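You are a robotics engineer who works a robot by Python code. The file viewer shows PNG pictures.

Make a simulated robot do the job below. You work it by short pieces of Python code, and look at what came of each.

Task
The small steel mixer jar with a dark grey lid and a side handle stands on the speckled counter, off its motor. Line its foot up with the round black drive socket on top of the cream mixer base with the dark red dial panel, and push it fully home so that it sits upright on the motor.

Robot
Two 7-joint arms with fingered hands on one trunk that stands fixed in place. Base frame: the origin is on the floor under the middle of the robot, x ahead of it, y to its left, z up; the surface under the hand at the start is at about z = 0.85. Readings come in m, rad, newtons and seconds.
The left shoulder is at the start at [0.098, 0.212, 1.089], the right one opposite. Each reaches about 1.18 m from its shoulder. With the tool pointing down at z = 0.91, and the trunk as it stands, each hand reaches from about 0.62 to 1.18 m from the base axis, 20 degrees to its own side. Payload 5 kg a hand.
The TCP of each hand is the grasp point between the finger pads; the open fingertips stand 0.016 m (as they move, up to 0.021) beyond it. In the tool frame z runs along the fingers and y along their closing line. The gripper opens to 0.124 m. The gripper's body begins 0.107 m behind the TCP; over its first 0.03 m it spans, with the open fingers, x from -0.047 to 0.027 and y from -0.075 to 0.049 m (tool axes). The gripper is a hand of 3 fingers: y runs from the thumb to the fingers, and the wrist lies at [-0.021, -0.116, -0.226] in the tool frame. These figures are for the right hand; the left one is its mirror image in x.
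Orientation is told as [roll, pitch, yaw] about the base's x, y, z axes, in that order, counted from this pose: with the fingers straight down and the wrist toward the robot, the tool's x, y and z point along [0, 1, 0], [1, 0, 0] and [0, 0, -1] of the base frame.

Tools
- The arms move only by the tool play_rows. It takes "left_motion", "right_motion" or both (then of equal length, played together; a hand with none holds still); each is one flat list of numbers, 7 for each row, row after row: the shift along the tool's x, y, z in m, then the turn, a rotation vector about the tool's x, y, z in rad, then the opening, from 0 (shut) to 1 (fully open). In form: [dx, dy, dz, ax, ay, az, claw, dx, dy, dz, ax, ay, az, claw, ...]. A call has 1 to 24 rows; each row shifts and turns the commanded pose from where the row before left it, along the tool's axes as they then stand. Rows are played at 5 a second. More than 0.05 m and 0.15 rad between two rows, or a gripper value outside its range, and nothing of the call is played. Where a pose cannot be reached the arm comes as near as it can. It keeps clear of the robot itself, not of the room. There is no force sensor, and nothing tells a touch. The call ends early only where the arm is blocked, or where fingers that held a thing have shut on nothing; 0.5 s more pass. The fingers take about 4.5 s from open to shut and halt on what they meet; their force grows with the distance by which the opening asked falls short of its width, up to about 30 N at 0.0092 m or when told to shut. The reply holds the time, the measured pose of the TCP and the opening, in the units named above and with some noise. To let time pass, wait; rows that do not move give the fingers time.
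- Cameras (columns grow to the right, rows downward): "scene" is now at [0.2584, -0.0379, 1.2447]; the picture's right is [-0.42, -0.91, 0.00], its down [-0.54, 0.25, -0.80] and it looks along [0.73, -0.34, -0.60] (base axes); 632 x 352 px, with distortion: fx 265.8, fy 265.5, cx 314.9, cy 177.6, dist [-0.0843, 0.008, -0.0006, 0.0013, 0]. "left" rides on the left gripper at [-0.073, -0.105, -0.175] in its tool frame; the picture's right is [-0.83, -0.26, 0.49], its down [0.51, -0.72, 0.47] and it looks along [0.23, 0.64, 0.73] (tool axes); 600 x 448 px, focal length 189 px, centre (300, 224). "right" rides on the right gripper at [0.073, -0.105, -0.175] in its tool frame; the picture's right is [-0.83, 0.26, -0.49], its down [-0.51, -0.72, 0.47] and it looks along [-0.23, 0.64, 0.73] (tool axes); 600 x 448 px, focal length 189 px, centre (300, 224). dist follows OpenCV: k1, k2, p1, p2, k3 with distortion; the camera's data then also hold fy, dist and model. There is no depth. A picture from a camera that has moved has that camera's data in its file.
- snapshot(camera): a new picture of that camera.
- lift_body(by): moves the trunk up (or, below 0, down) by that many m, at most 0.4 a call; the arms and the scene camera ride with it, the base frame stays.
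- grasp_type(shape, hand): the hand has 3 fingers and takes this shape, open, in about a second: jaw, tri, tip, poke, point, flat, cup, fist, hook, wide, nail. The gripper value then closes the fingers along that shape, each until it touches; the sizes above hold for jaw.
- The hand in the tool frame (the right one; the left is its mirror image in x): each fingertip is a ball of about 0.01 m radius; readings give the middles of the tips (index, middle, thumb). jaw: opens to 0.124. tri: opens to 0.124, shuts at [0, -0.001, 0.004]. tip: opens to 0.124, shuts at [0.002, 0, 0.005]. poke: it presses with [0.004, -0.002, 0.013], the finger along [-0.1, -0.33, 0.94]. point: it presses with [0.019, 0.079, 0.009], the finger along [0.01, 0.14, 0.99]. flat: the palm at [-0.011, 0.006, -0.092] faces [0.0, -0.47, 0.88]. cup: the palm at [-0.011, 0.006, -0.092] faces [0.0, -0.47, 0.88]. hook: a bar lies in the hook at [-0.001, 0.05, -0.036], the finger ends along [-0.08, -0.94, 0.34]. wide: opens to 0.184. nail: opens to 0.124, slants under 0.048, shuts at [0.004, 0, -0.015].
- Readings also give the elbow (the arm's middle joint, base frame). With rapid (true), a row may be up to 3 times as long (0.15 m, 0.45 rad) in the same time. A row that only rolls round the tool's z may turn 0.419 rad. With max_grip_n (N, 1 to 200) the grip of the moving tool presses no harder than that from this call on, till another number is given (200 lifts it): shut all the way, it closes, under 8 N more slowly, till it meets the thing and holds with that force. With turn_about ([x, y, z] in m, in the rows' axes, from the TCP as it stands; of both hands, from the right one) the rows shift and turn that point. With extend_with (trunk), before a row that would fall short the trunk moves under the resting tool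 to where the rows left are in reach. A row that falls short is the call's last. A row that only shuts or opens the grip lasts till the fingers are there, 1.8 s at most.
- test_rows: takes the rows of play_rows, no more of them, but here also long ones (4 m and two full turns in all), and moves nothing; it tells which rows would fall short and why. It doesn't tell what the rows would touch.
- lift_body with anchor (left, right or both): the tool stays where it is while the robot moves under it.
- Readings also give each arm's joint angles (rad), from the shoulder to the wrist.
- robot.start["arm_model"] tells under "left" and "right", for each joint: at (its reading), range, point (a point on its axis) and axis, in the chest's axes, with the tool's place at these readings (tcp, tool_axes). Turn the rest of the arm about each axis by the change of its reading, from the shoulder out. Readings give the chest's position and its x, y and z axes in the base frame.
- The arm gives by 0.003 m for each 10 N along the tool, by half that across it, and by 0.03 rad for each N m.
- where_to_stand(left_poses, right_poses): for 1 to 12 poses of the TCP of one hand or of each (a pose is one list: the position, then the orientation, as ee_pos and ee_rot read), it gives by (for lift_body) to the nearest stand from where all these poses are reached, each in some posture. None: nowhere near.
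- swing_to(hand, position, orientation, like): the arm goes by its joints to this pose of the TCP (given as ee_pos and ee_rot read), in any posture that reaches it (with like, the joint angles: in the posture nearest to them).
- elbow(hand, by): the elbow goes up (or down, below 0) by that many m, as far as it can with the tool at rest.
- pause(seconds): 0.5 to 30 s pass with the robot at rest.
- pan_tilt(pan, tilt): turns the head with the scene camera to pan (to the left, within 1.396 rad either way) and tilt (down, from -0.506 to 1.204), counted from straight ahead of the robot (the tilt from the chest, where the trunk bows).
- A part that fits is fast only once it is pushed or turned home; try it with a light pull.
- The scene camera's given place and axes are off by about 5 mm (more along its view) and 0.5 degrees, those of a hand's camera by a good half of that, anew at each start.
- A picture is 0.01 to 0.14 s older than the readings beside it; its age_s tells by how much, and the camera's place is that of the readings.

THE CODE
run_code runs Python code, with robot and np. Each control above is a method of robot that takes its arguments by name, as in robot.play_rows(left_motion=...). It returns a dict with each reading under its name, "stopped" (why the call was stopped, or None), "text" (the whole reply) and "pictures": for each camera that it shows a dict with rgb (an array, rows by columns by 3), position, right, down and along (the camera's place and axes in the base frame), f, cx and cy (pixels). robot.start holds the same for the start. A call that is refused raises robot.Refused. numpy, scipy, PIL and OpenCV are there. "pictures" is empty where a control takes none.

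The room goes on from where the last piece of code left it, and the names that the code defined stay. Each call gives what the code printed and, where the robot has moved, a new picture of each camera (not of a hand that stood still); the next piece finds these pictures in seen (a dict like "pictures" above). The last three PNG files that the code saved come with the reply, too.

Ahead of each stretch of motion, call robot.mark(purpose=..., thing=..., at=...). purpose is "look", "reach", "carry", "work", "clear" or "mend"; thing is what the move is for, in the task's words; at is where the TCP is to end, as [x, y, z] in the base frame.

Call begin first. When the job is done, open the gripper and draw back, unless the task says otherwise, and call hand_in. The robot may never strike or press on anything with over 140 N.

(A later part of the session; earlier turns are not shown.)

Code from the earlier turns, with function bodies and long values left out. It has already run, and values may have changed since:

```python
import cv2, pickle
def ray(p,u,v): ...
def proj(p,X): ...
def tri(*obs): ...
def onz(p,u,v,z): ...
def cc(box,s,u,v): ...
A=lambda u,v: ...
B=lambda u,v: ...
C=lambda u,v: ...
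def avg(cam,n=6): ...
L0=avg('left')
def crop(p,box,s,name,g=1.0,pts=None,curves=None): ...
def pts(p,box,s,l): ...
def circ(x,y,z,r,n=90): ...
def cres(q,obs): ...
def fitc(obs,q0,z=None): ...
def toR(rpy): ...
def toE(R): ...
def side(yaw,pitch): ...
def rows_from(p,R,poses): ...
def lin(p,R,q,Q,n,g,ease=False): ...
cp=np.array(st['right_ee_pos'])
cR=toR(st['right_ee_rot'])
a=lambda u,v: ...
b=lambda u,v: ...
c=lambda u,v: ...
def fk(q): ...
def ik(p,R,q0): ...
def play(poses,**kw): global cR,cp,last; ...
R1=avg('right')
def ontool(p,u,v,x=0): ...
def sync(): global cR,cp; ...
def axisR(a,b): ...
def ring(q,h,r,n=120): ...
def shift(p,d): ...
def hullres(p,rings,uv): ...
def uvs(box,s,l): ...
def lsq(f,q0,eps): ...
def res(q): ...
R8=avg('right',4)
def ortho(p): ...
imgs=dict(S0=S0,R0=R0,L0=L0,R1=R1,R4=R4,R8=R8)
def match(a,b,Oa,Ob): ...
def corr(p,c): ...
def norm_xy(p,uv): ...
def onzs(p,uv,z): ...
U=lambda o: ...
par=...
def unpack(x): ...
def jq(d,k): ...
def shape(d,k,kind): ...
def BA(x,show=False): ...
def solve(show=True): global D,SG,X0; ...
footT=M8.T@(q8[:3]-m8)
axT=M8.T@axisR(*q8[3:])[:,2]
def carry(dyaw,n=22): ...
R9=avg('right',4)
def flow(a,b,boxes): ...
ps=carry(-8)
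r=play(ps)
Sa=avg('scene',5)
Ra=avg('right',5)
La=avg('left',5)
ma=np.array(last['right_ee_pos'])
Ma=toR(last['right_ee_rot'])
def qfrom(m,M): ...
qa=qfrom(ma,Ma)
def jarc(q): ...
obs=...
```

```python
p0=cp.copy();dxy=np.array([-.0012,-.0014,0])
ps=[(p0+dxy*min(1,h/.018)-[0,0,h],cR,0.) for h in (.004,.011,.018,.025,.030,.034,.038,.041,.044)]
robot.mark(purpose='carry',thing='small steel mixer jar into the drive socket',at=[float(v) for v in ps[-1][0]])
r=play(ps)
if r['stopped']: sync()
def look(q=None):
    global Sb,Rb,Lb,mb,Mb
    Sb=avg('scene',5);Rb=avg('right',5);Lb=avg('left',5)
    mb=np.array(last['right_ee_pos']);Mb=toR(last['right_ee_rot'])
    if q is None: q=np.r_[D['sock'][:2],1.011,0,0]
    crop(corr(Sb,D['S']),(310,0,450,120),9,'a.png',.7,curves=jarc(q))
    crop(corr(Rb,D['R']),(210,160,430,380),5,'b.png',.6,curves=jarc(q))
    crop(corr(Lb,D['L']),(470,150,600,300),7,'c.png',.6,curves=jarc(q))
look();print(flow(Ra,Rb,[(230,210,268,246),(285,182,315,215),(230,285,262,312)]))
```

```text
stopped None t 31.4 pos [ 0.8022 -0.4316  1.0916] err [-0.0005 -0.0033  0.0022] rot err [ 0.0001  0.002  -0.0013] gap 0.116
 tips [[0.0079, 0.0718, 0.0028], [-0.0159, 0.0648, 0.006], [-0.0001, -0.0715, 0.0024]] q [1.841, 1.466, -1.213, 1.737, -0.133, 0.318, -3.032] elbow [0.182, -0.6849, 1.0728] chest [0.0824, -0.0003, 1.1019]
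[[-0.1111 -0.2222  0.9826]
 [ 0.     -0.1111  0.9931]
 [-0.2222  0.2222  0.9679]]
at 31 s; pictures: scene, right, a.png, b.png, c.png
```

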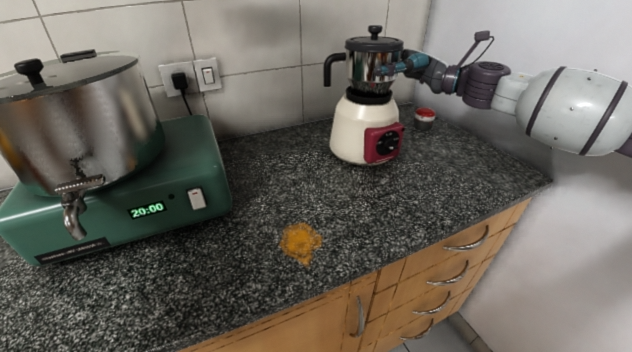

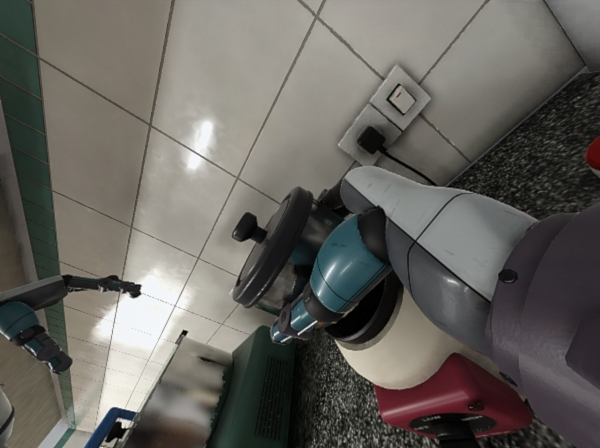

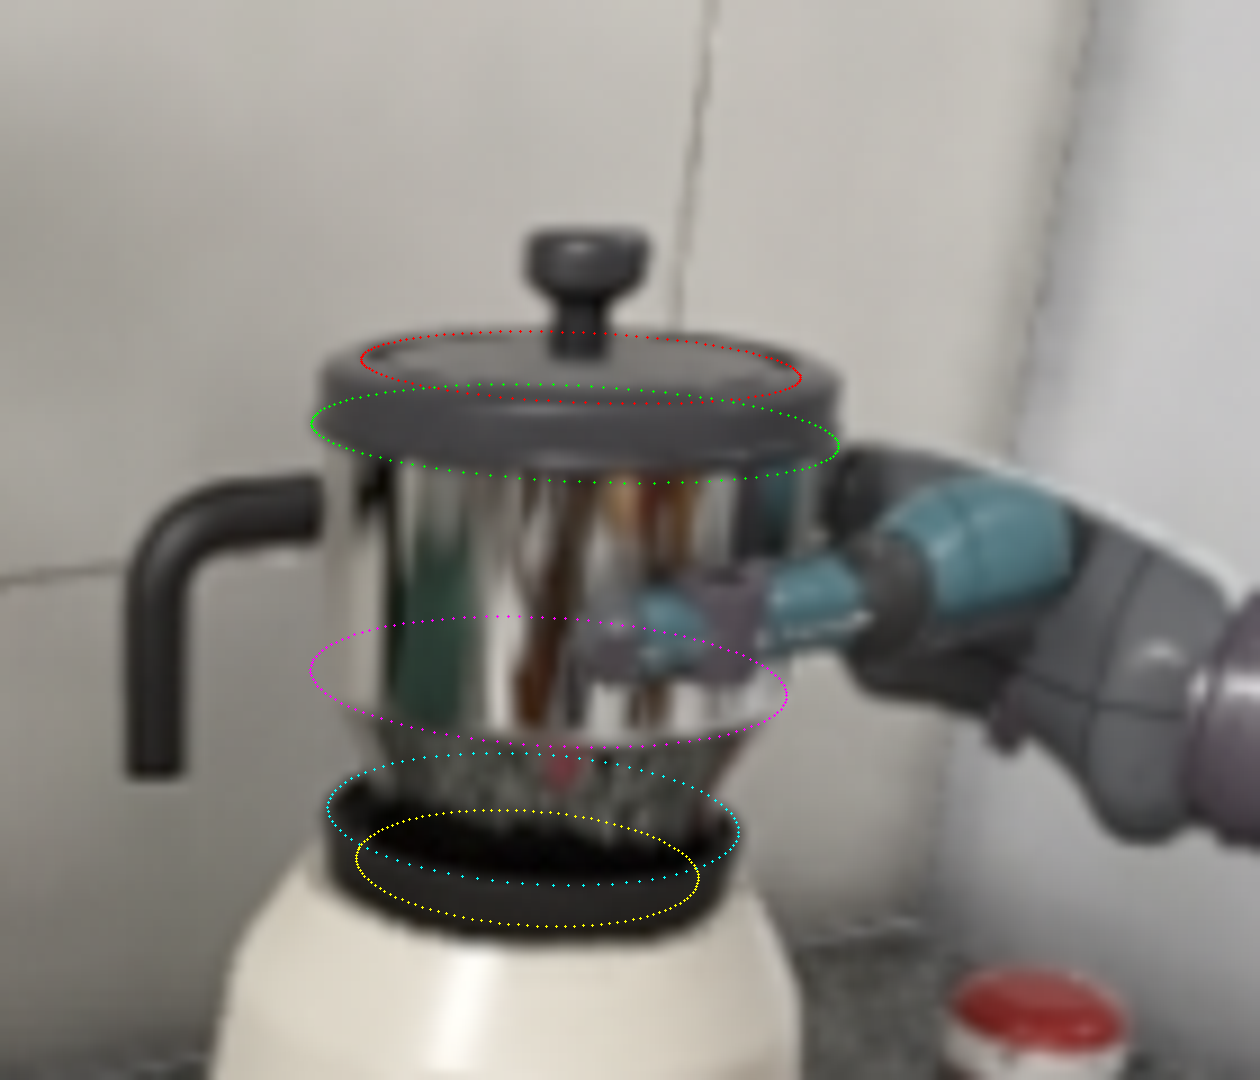

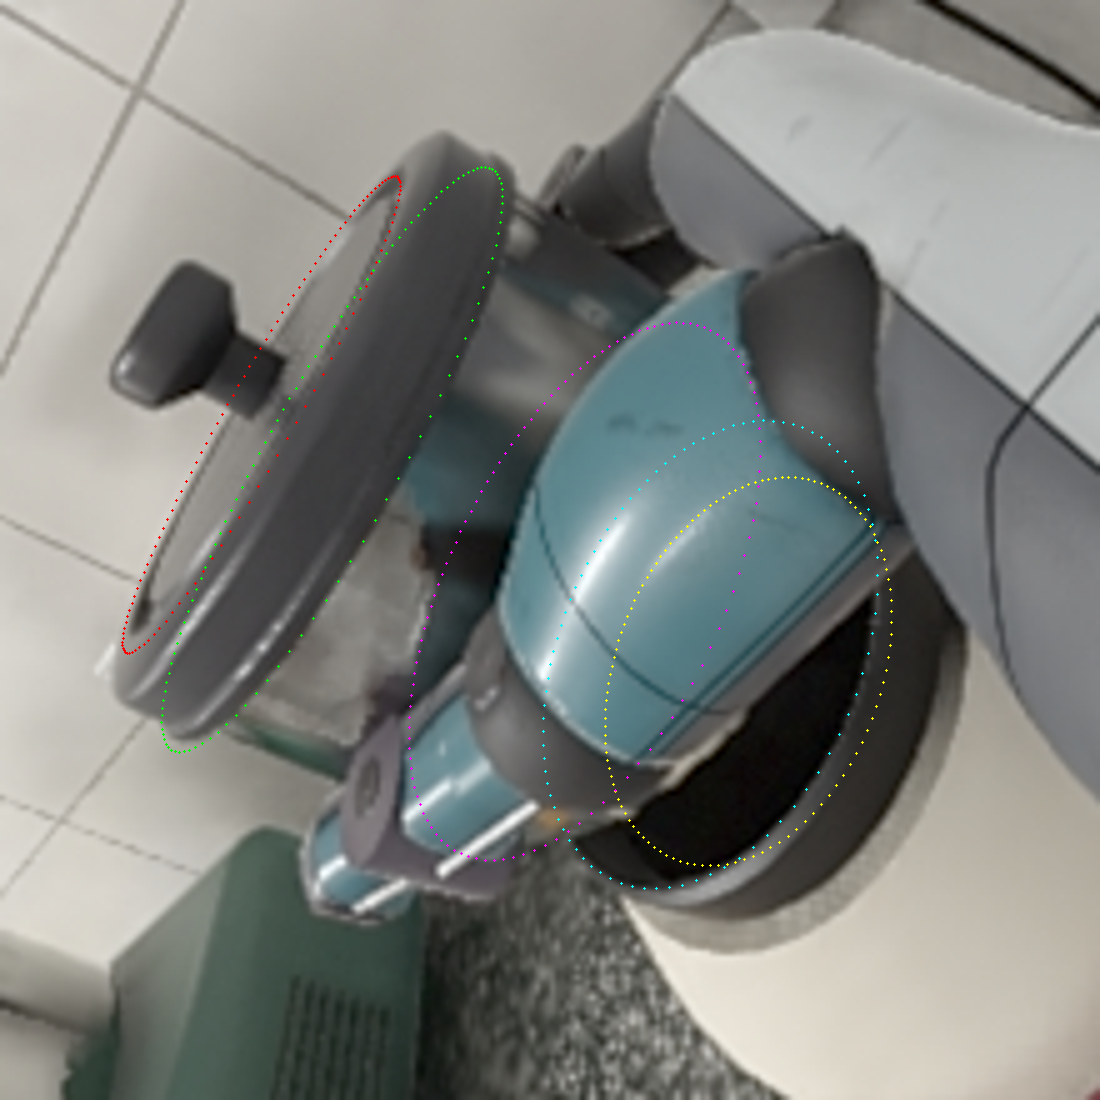

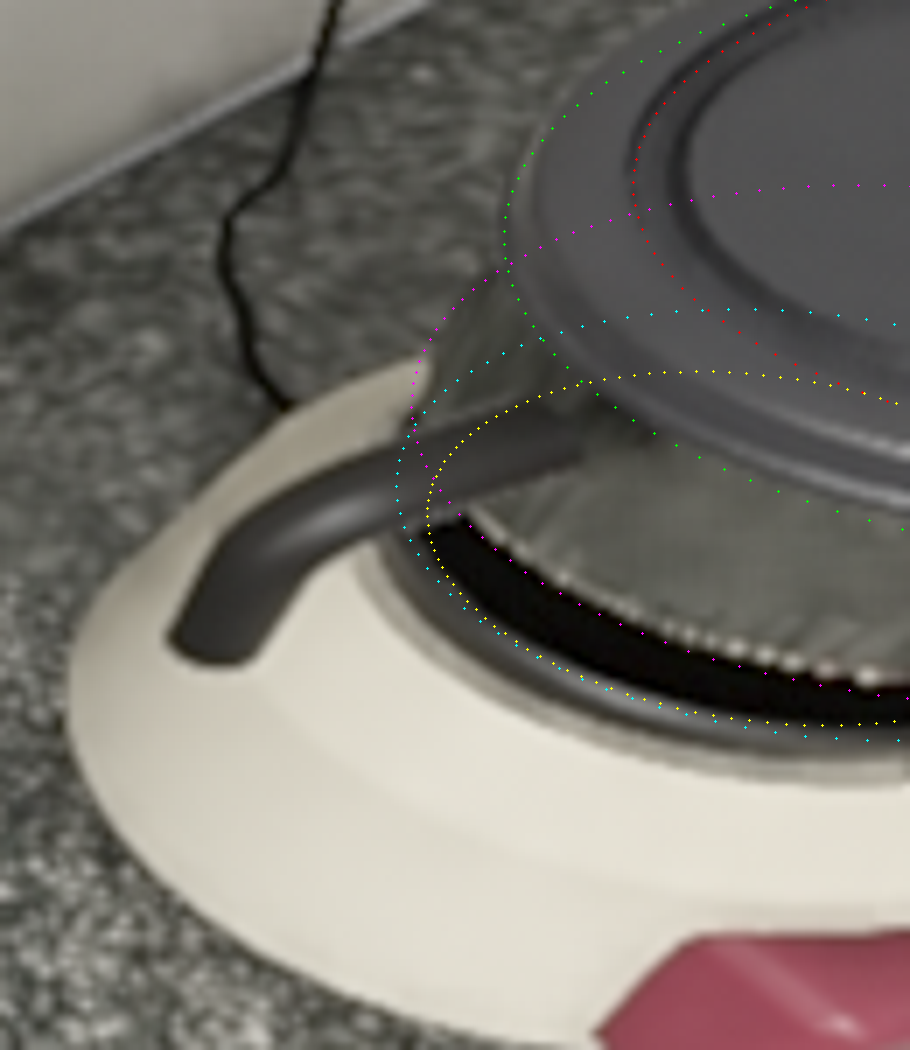

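```python
Sprev,Rprev,Lprev=Sb,Rb,Lb
p0=cp.copy();dxy=np.array([-.0005,.002,0])
ps=[(p0+dxy*min(1,h/.003)-[0,0,h],cR,0.) for h in (.0015,.003,.005,.007,.009,.009)]
robot.mark(purpose='work',thing='push the mixer jar home in the drive socket',at=[float(v) for v in ps[-1][0]])
r=play(ps)
if r['stopped']: sync()
look()
def deltas():
    print('hand',flow(Rprev,Rb,[(230,210,268,246),(285,182,315,215),(230,285,262,312),(335,325,375,352)]))
    print('scene knob, handle, panel',flow(Sprev,Sb,[(364,21,387,42),(320,50,344,90),(362,122,406,165)]))
    print('left handle, base',flow(Lprev,Lb,[(490,215,525,250),(548,278,588,305)]))
deltas()
```

```text
stopped None t 32.8 pos [ 0.8006 -0.4289  1.0884] err [-0.0016 -0.0026  0.008 ] rot err [-0.0038 -0.0147 -0.0043] gap 0.116
 tips [[0.0101, 0.072, 0.0036], [-0.015, 0.0644, 0.0057], [0.0011, -0.071, 0.002]] q [1.689, 1.459, -1.061, 1.742, -0.138, 0.309, -3.051] elbow [0.1813, -0.6853, 1.0639] chest [0.0801, 0.0004, 1.102]
hand [[-1.2222 -0.6667  0.9988]
 [-0.6667 -0.6667  0.9982]
 [-1.1111 -0.2222  0.977 ]
 [-1.6667 -2.6667  0.9916]]
scene knob, handle, panel [[-0.1111  1.4444  0.9938]
 [-0.6667  1.      1.0001]
 [-0.2222  0.2222  0.9961]]
left handle, base [[-1.4444  0.6667  0.9908]
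 [-0.7778 -0.6667  0.9997]]
at 33 s; pictures: scene, a.png, b.png, c.png
```

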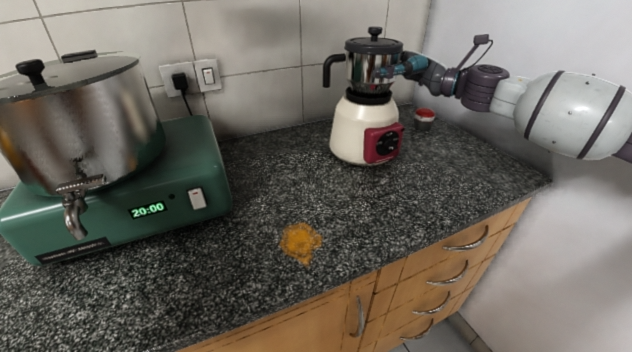

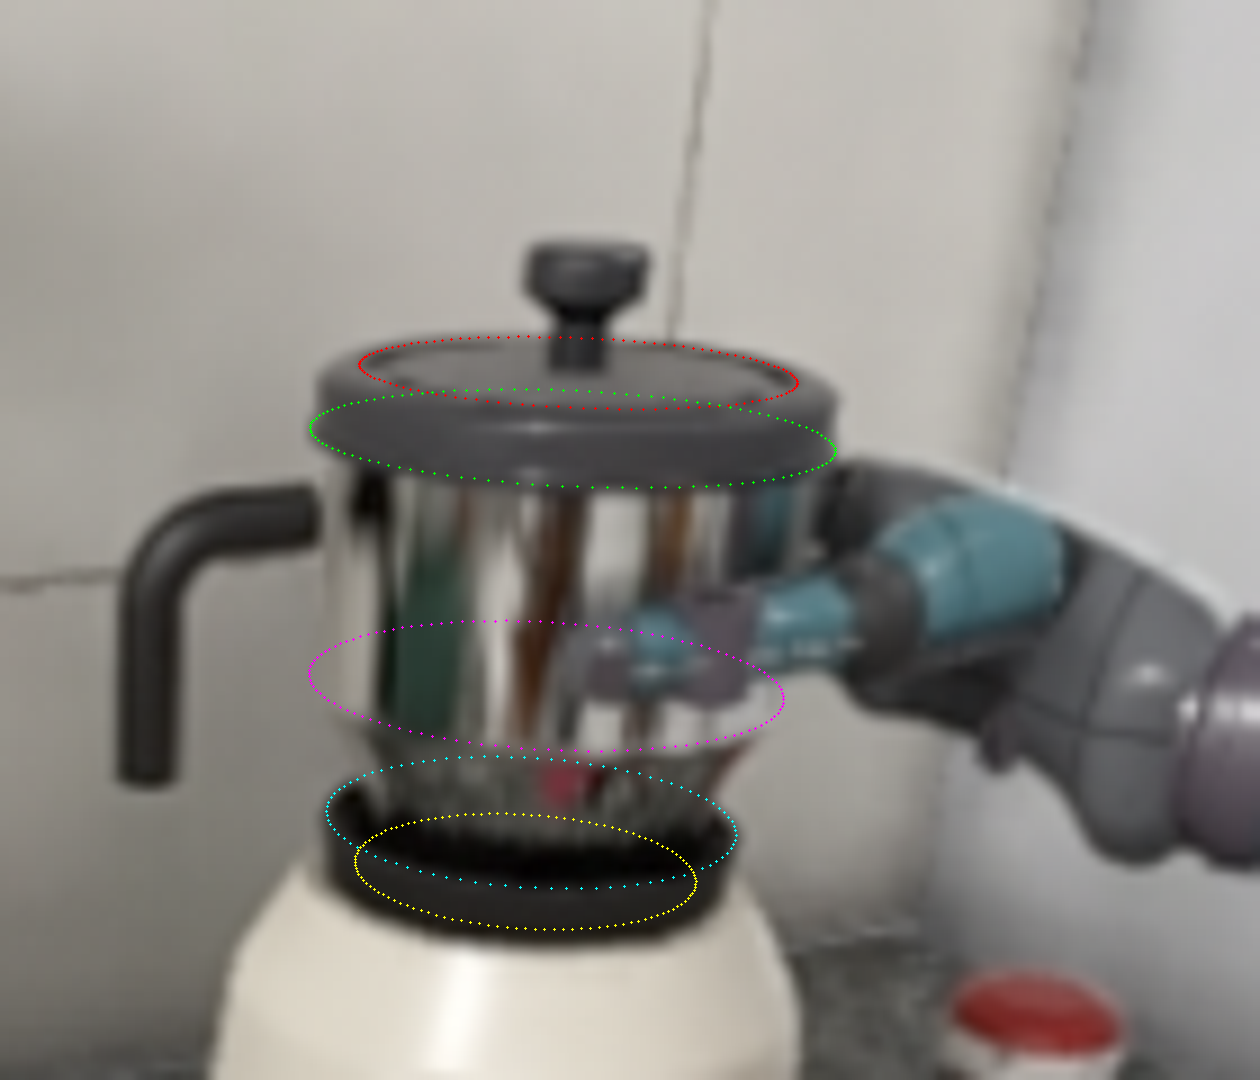

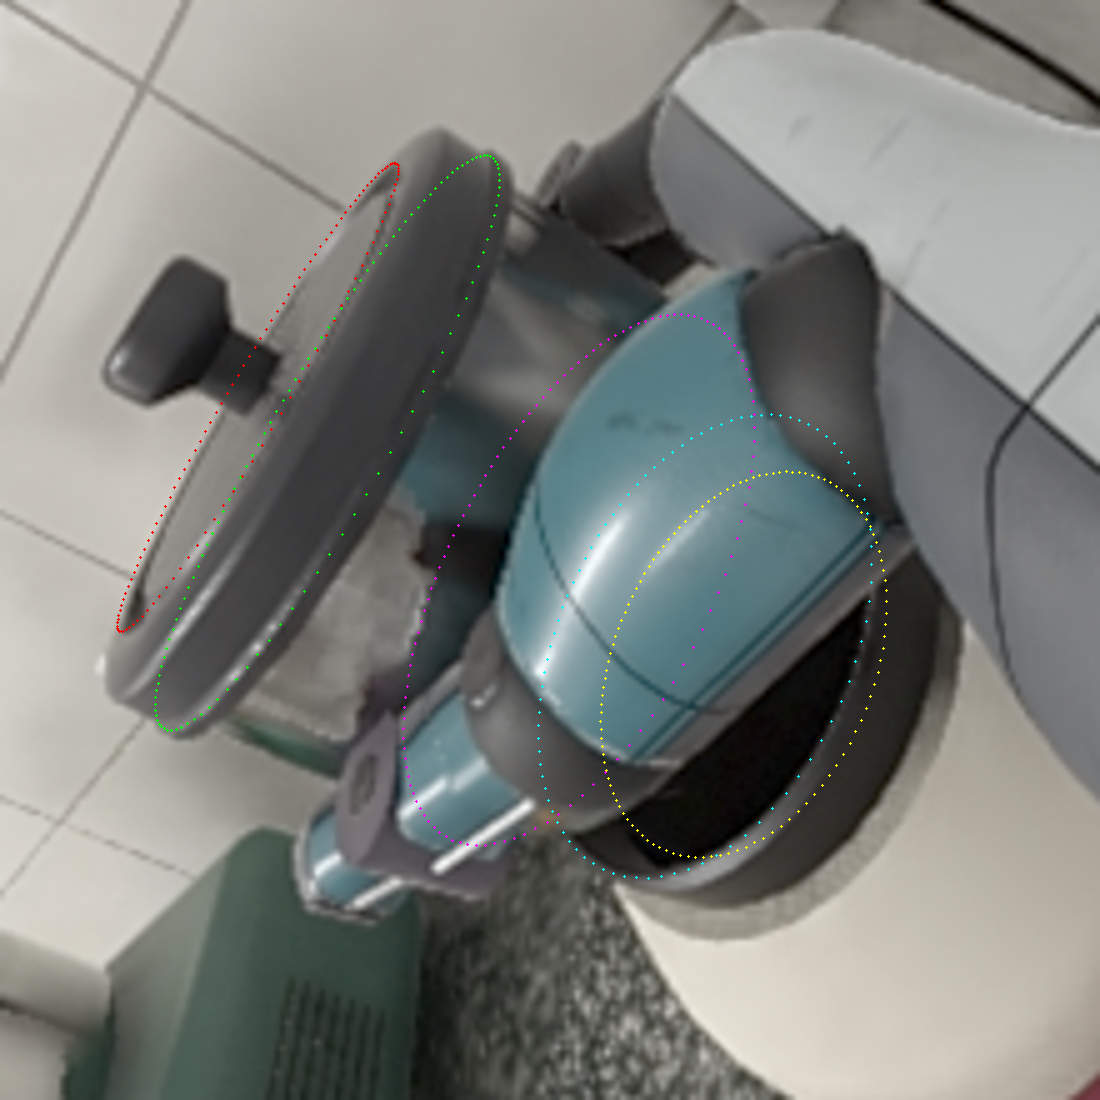

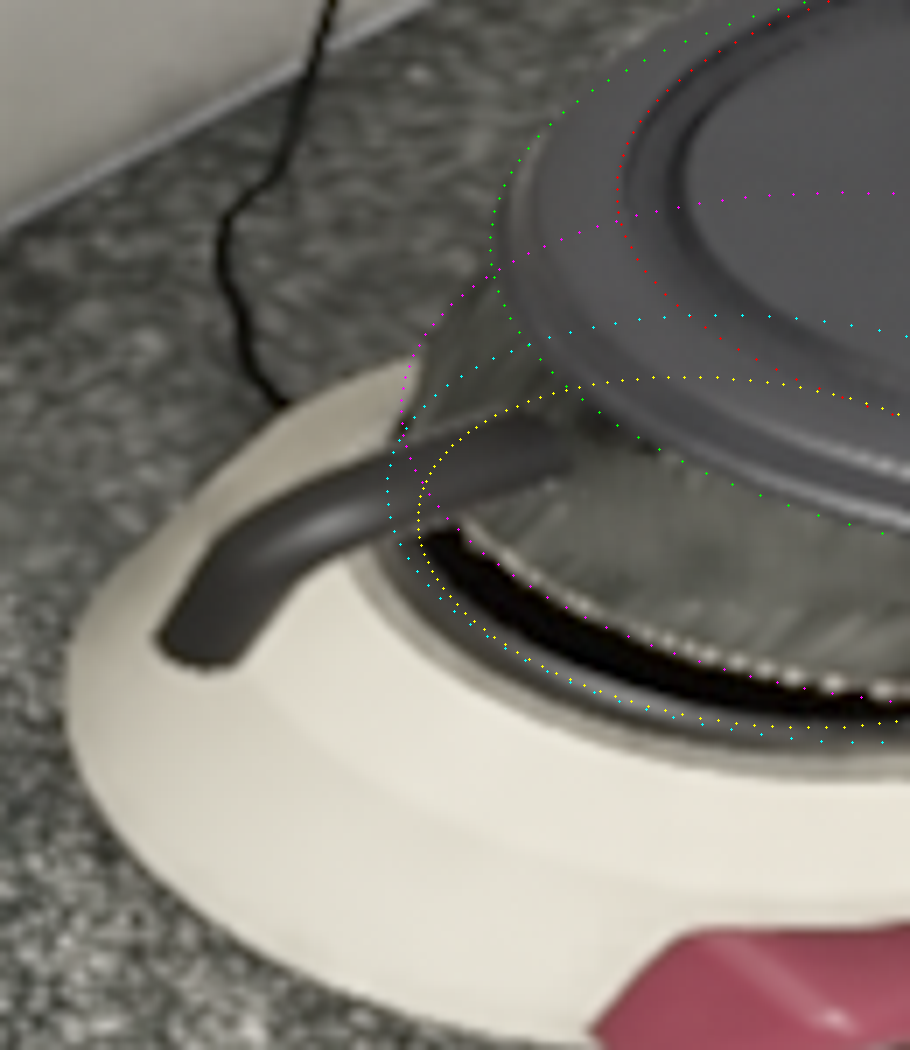

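```python
cs=[circ(*D['sock'][:2],1.011,.0495),circ(*D['sock'][:2],1.006,.0495)]
crop(corr(Sa,D['S']),(340,78,400,110),18,'a.png',.4,curves=cs)
crop(corr(R1,D['R']),(305,105,375,165),15,'b.png',.45,curves=cs)
crop(corr(L0,D['L']),(515,188,600,262),12,'c.png',.4,curves=cs)
```

```text
at 33 s; pictures: a.png, b.png, c.png
```

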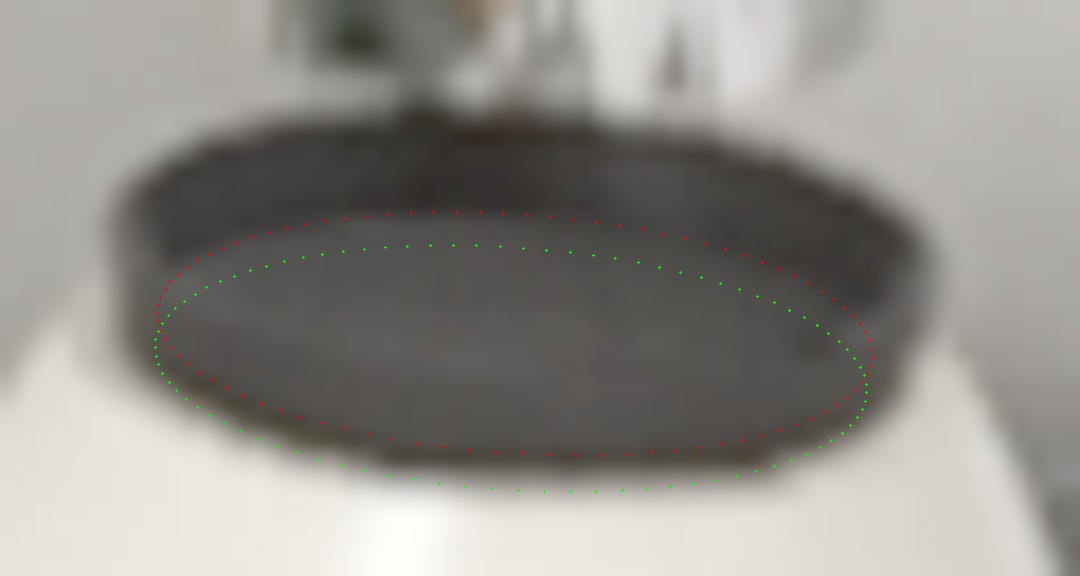

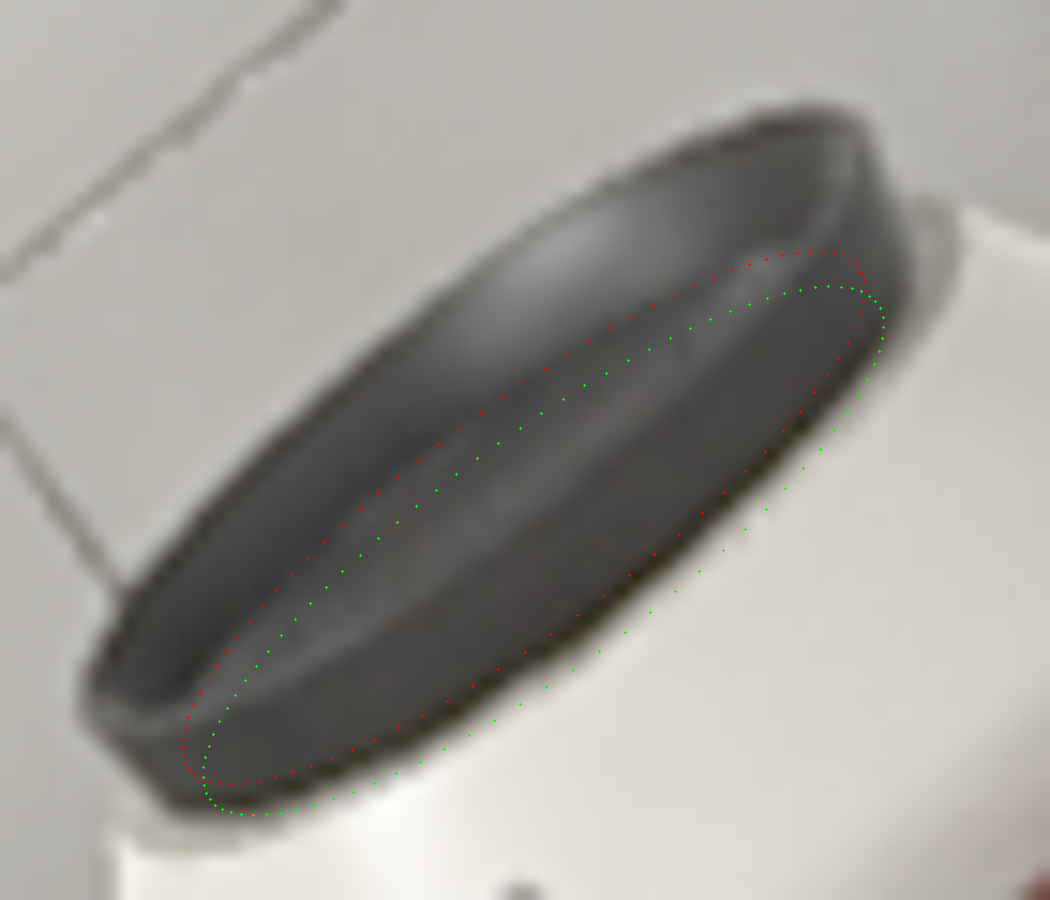

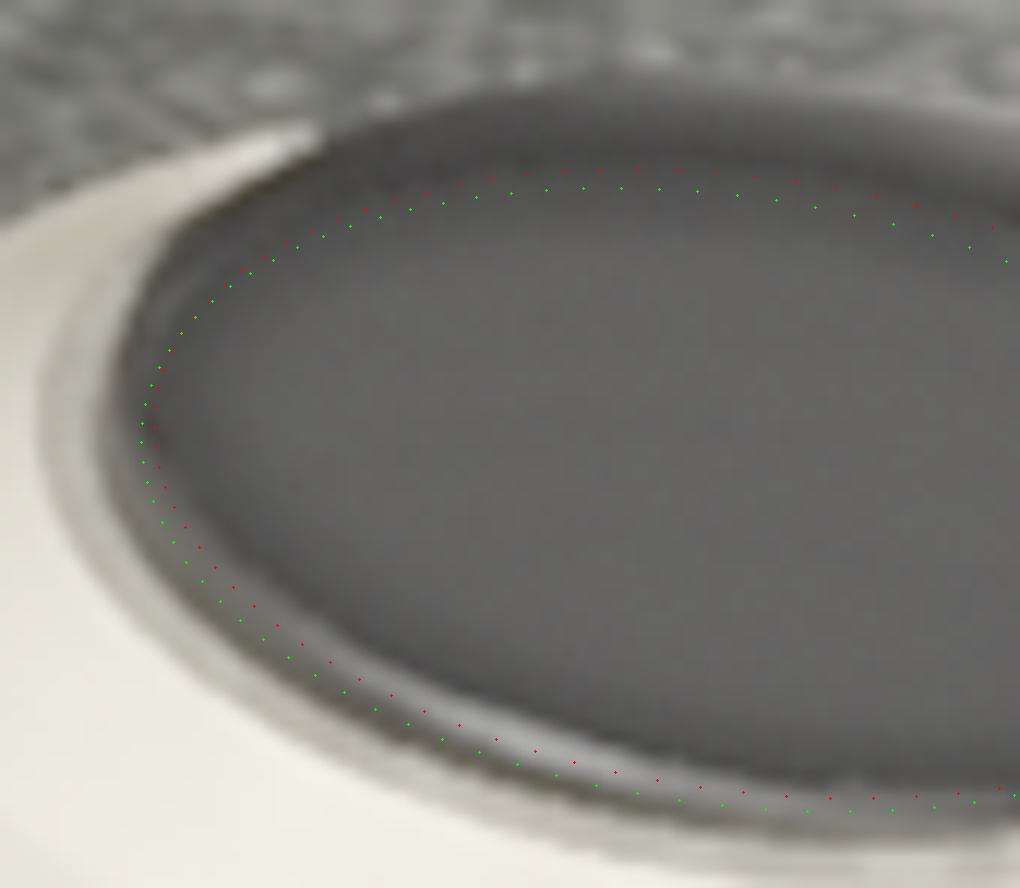

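```python
Sprev,Rprev,Lprev=Sb,Rb,Lb
p0=cp.copy()
ps=[(p0+np.array([.001,0,0])*h/.008-[0,0,h],cR,0.) for h in (.002,.004,.006,.008,.008)]
robot.mark(purpose='work',thing='push the mixer jar home in the drive socket',at=[float(v) for v in ps[-1][0]])
r=play(ps)
if r['stopped']: sync()
look();deltas()
```

```text
stopped None t 34.0 pos [ 0.7994 -0.428   1.086 ] err [-0.0038 -0.0017  0.0136] rot err [-0.0163 -0.0229 -0.0062] gap 0.1155
 tips [[0.0113, 0.0737, 0.0037], [-0.014, 0.0665, 0.0056], [0.004, -0.0701, 0.0017]] q [1.597, 1.45, -0.963, 1.738, -0.168, 0.312, -3.046] elbow [0.1813, -0.682, 1.0553] chest [0.08, 0.0004, 1.1027]
hand [[-1.3333 -2.1111  0.9957]
 [-1.1111 -1.4444  0.9892]
 [-2.3333 -2.5556  0.9851]
 [-2.7778 -0.7778  0.9961]]
scene knob, handle, panel [[-0.2222  0.5556  1.    ]
 [-0.1111  0.5556  1.0007]
 [-0.2222  0.2222  0.9965]]
left handle, base [[-0.5556 -0.5556  1.0015]
 [-0.6667 -0.6667  1.0005]]
at 34 s; pictures: scene, a.png, b.png, c.png
```

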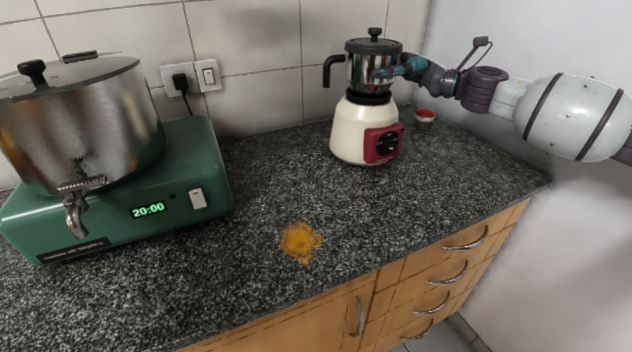

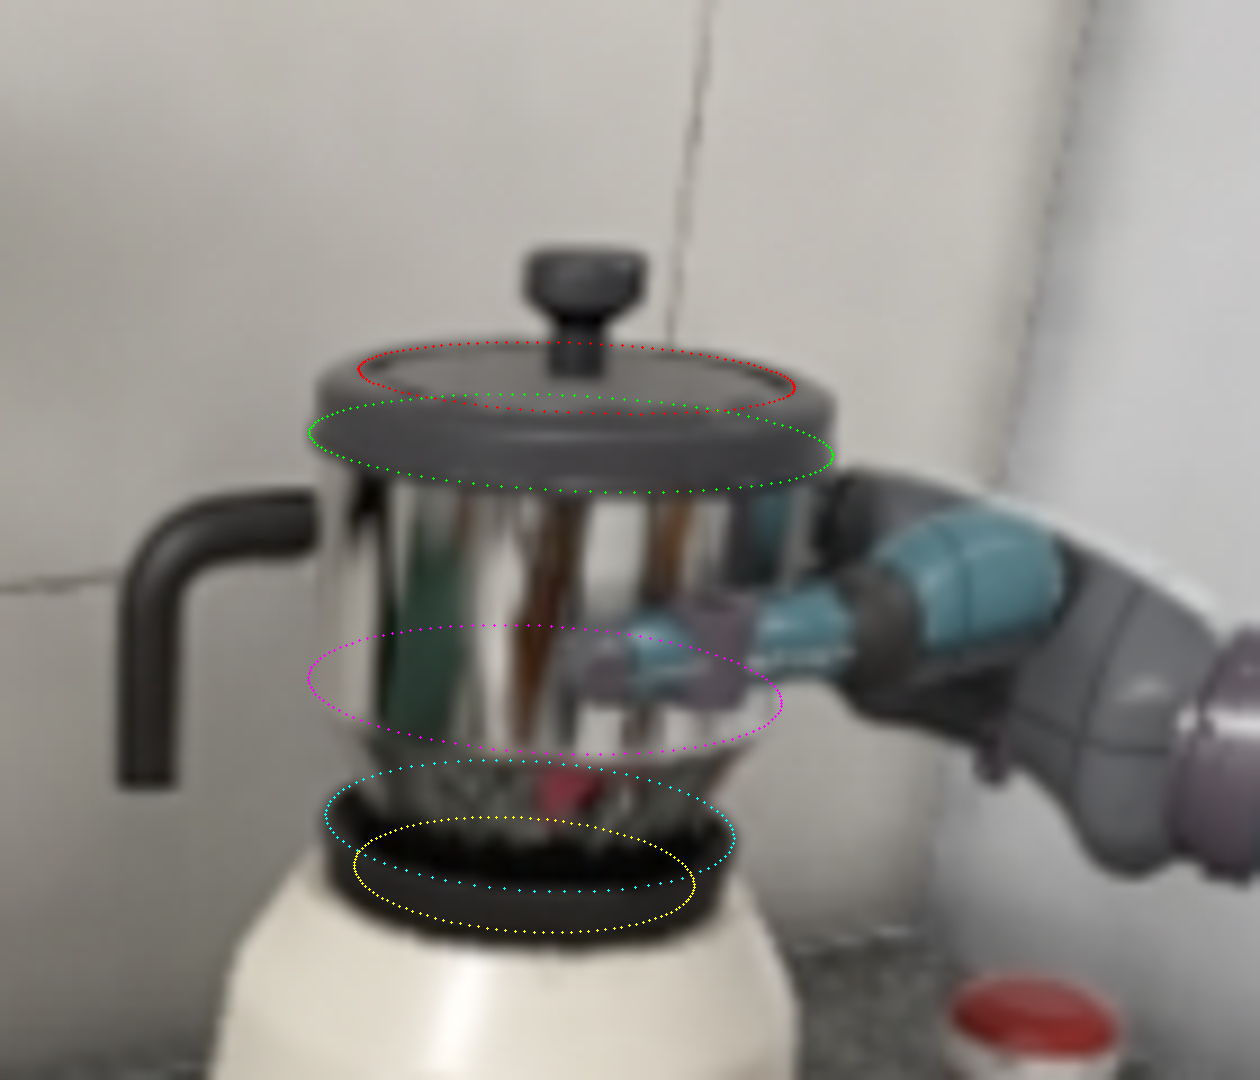

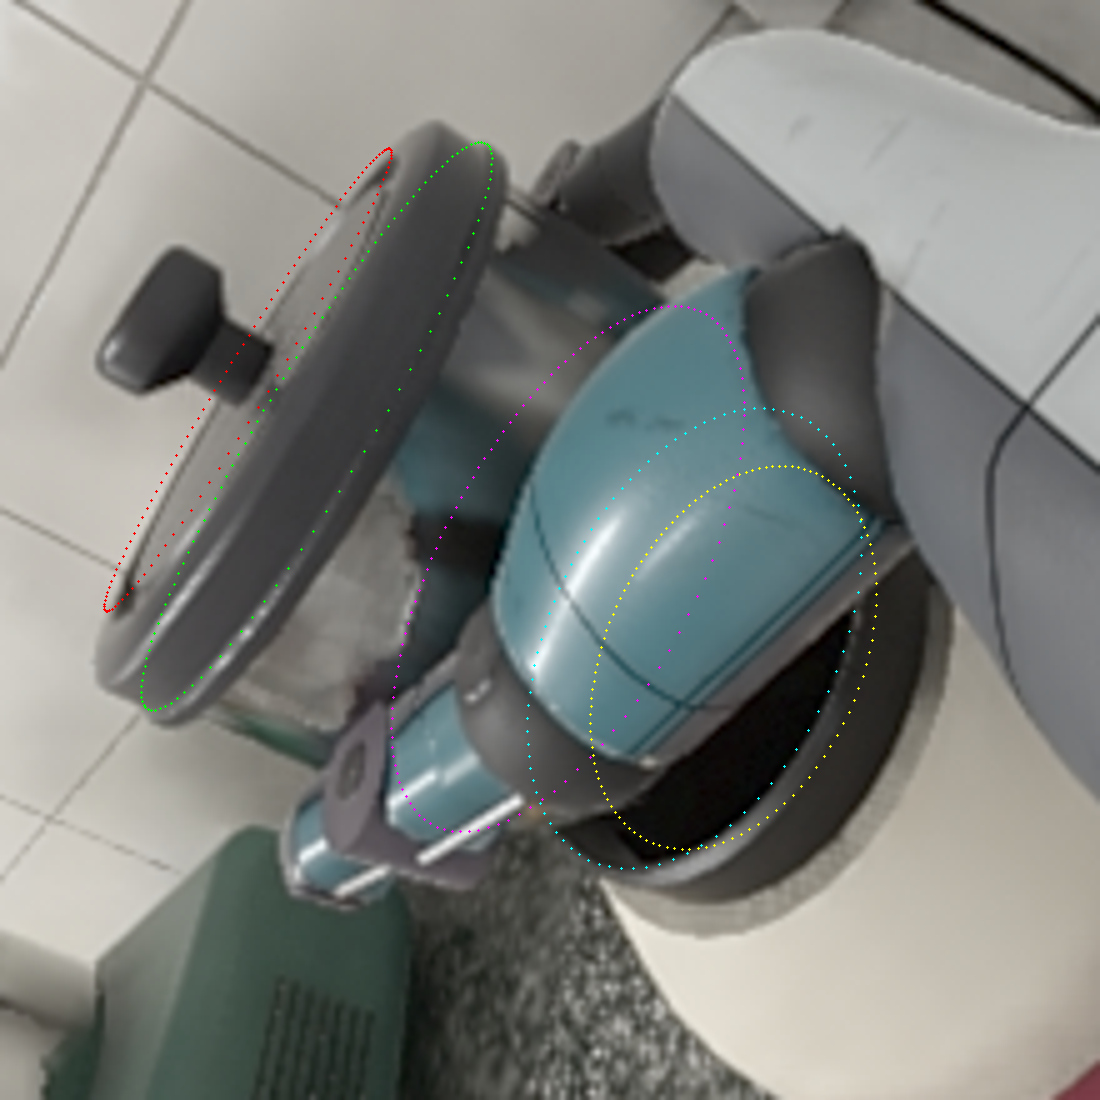

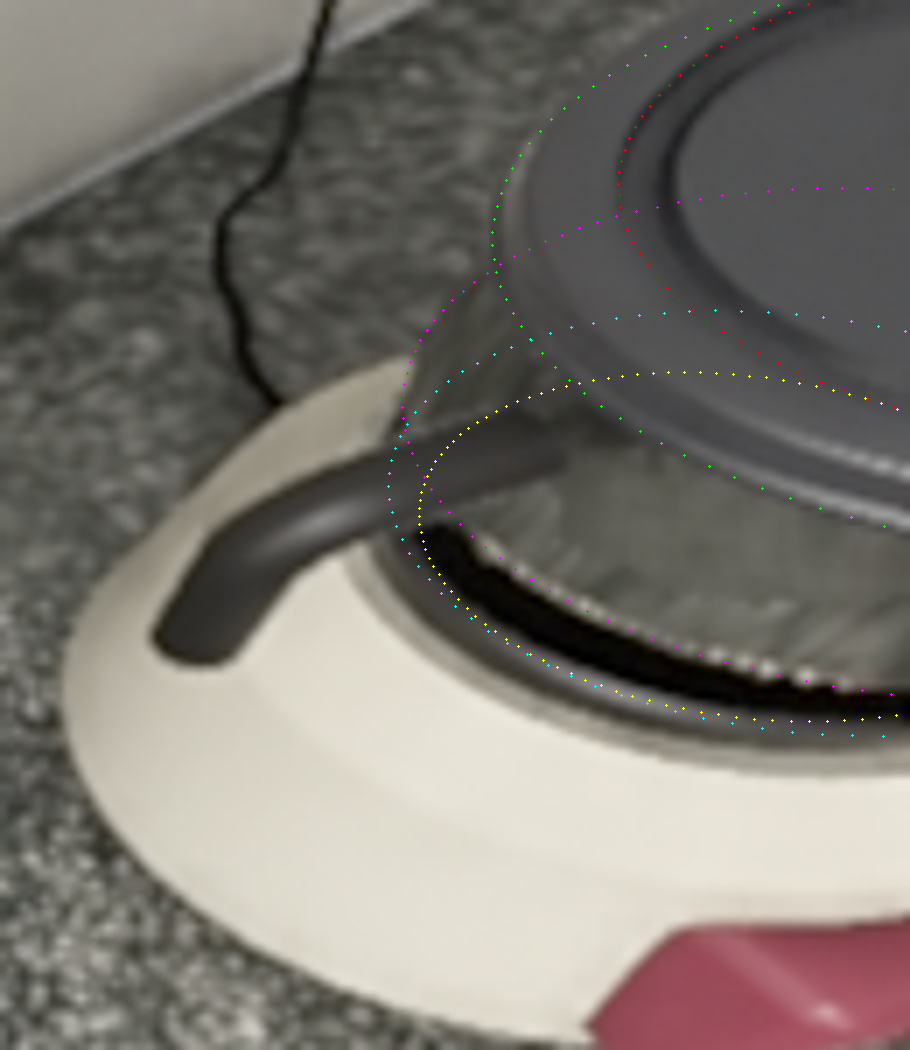

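```python
Sprev,Rprev,Lprev=Sb,Rb,Lb;Sseat,Lseat=Sb,Lb
p0=cp.copy()
ps=[(p0+np.array([-.001,0,0])*min(1,h/.012)+[0,0,h],cR,0.) for h in (.005,.010,.015,.018,.020)]
robot.mark(purpose='work',thing='light pull on the seated mixer jar',at=[float(v) for v in ps[-1][0]])
r=play(ps)
if r['stopped']: sync()
look();deltas()
```

```text
stopped None t 35.3 pos [ 0.8013 -0.4278  1.0936] err [-0.0009 -0.0015  0.0012] rot err [-0.003   0.0021 -0.0012] gap 0.1154
 tips [[0.0094, 0.0748, 0.0028], [-0.0166, 0.0672, 0.0062], [0.0007, -0.0702, 0.0022]] q [1.511, 1.442, -0.838, 1.744, -0.337, 0.323, -2.855] elbow [0.1809, -0.6843, 1.0532] chest [0.0838, 0.0005, 1.1016]
hand [[2.2222 1.7778 0.9938]
 [0.6667 1.3333 0.9912]
 [2.7778 0.8889 0.9677]
 [8.3333 2.7778 0.9873]]
scene knob, handle, panel [[-0.8889 -4.2222  0.9801]
 [-0.2222 -3.2222  0.991 ]
 [ 0.5556 -0.5556  0.994 ]]
left handle, base [[ 0.6667 -0.4444  0.9876]
 [ 1.2222  1.3333  0.9989]]
at 35 s; pictures: scene, right, left, a.png, b.png, c.png
```

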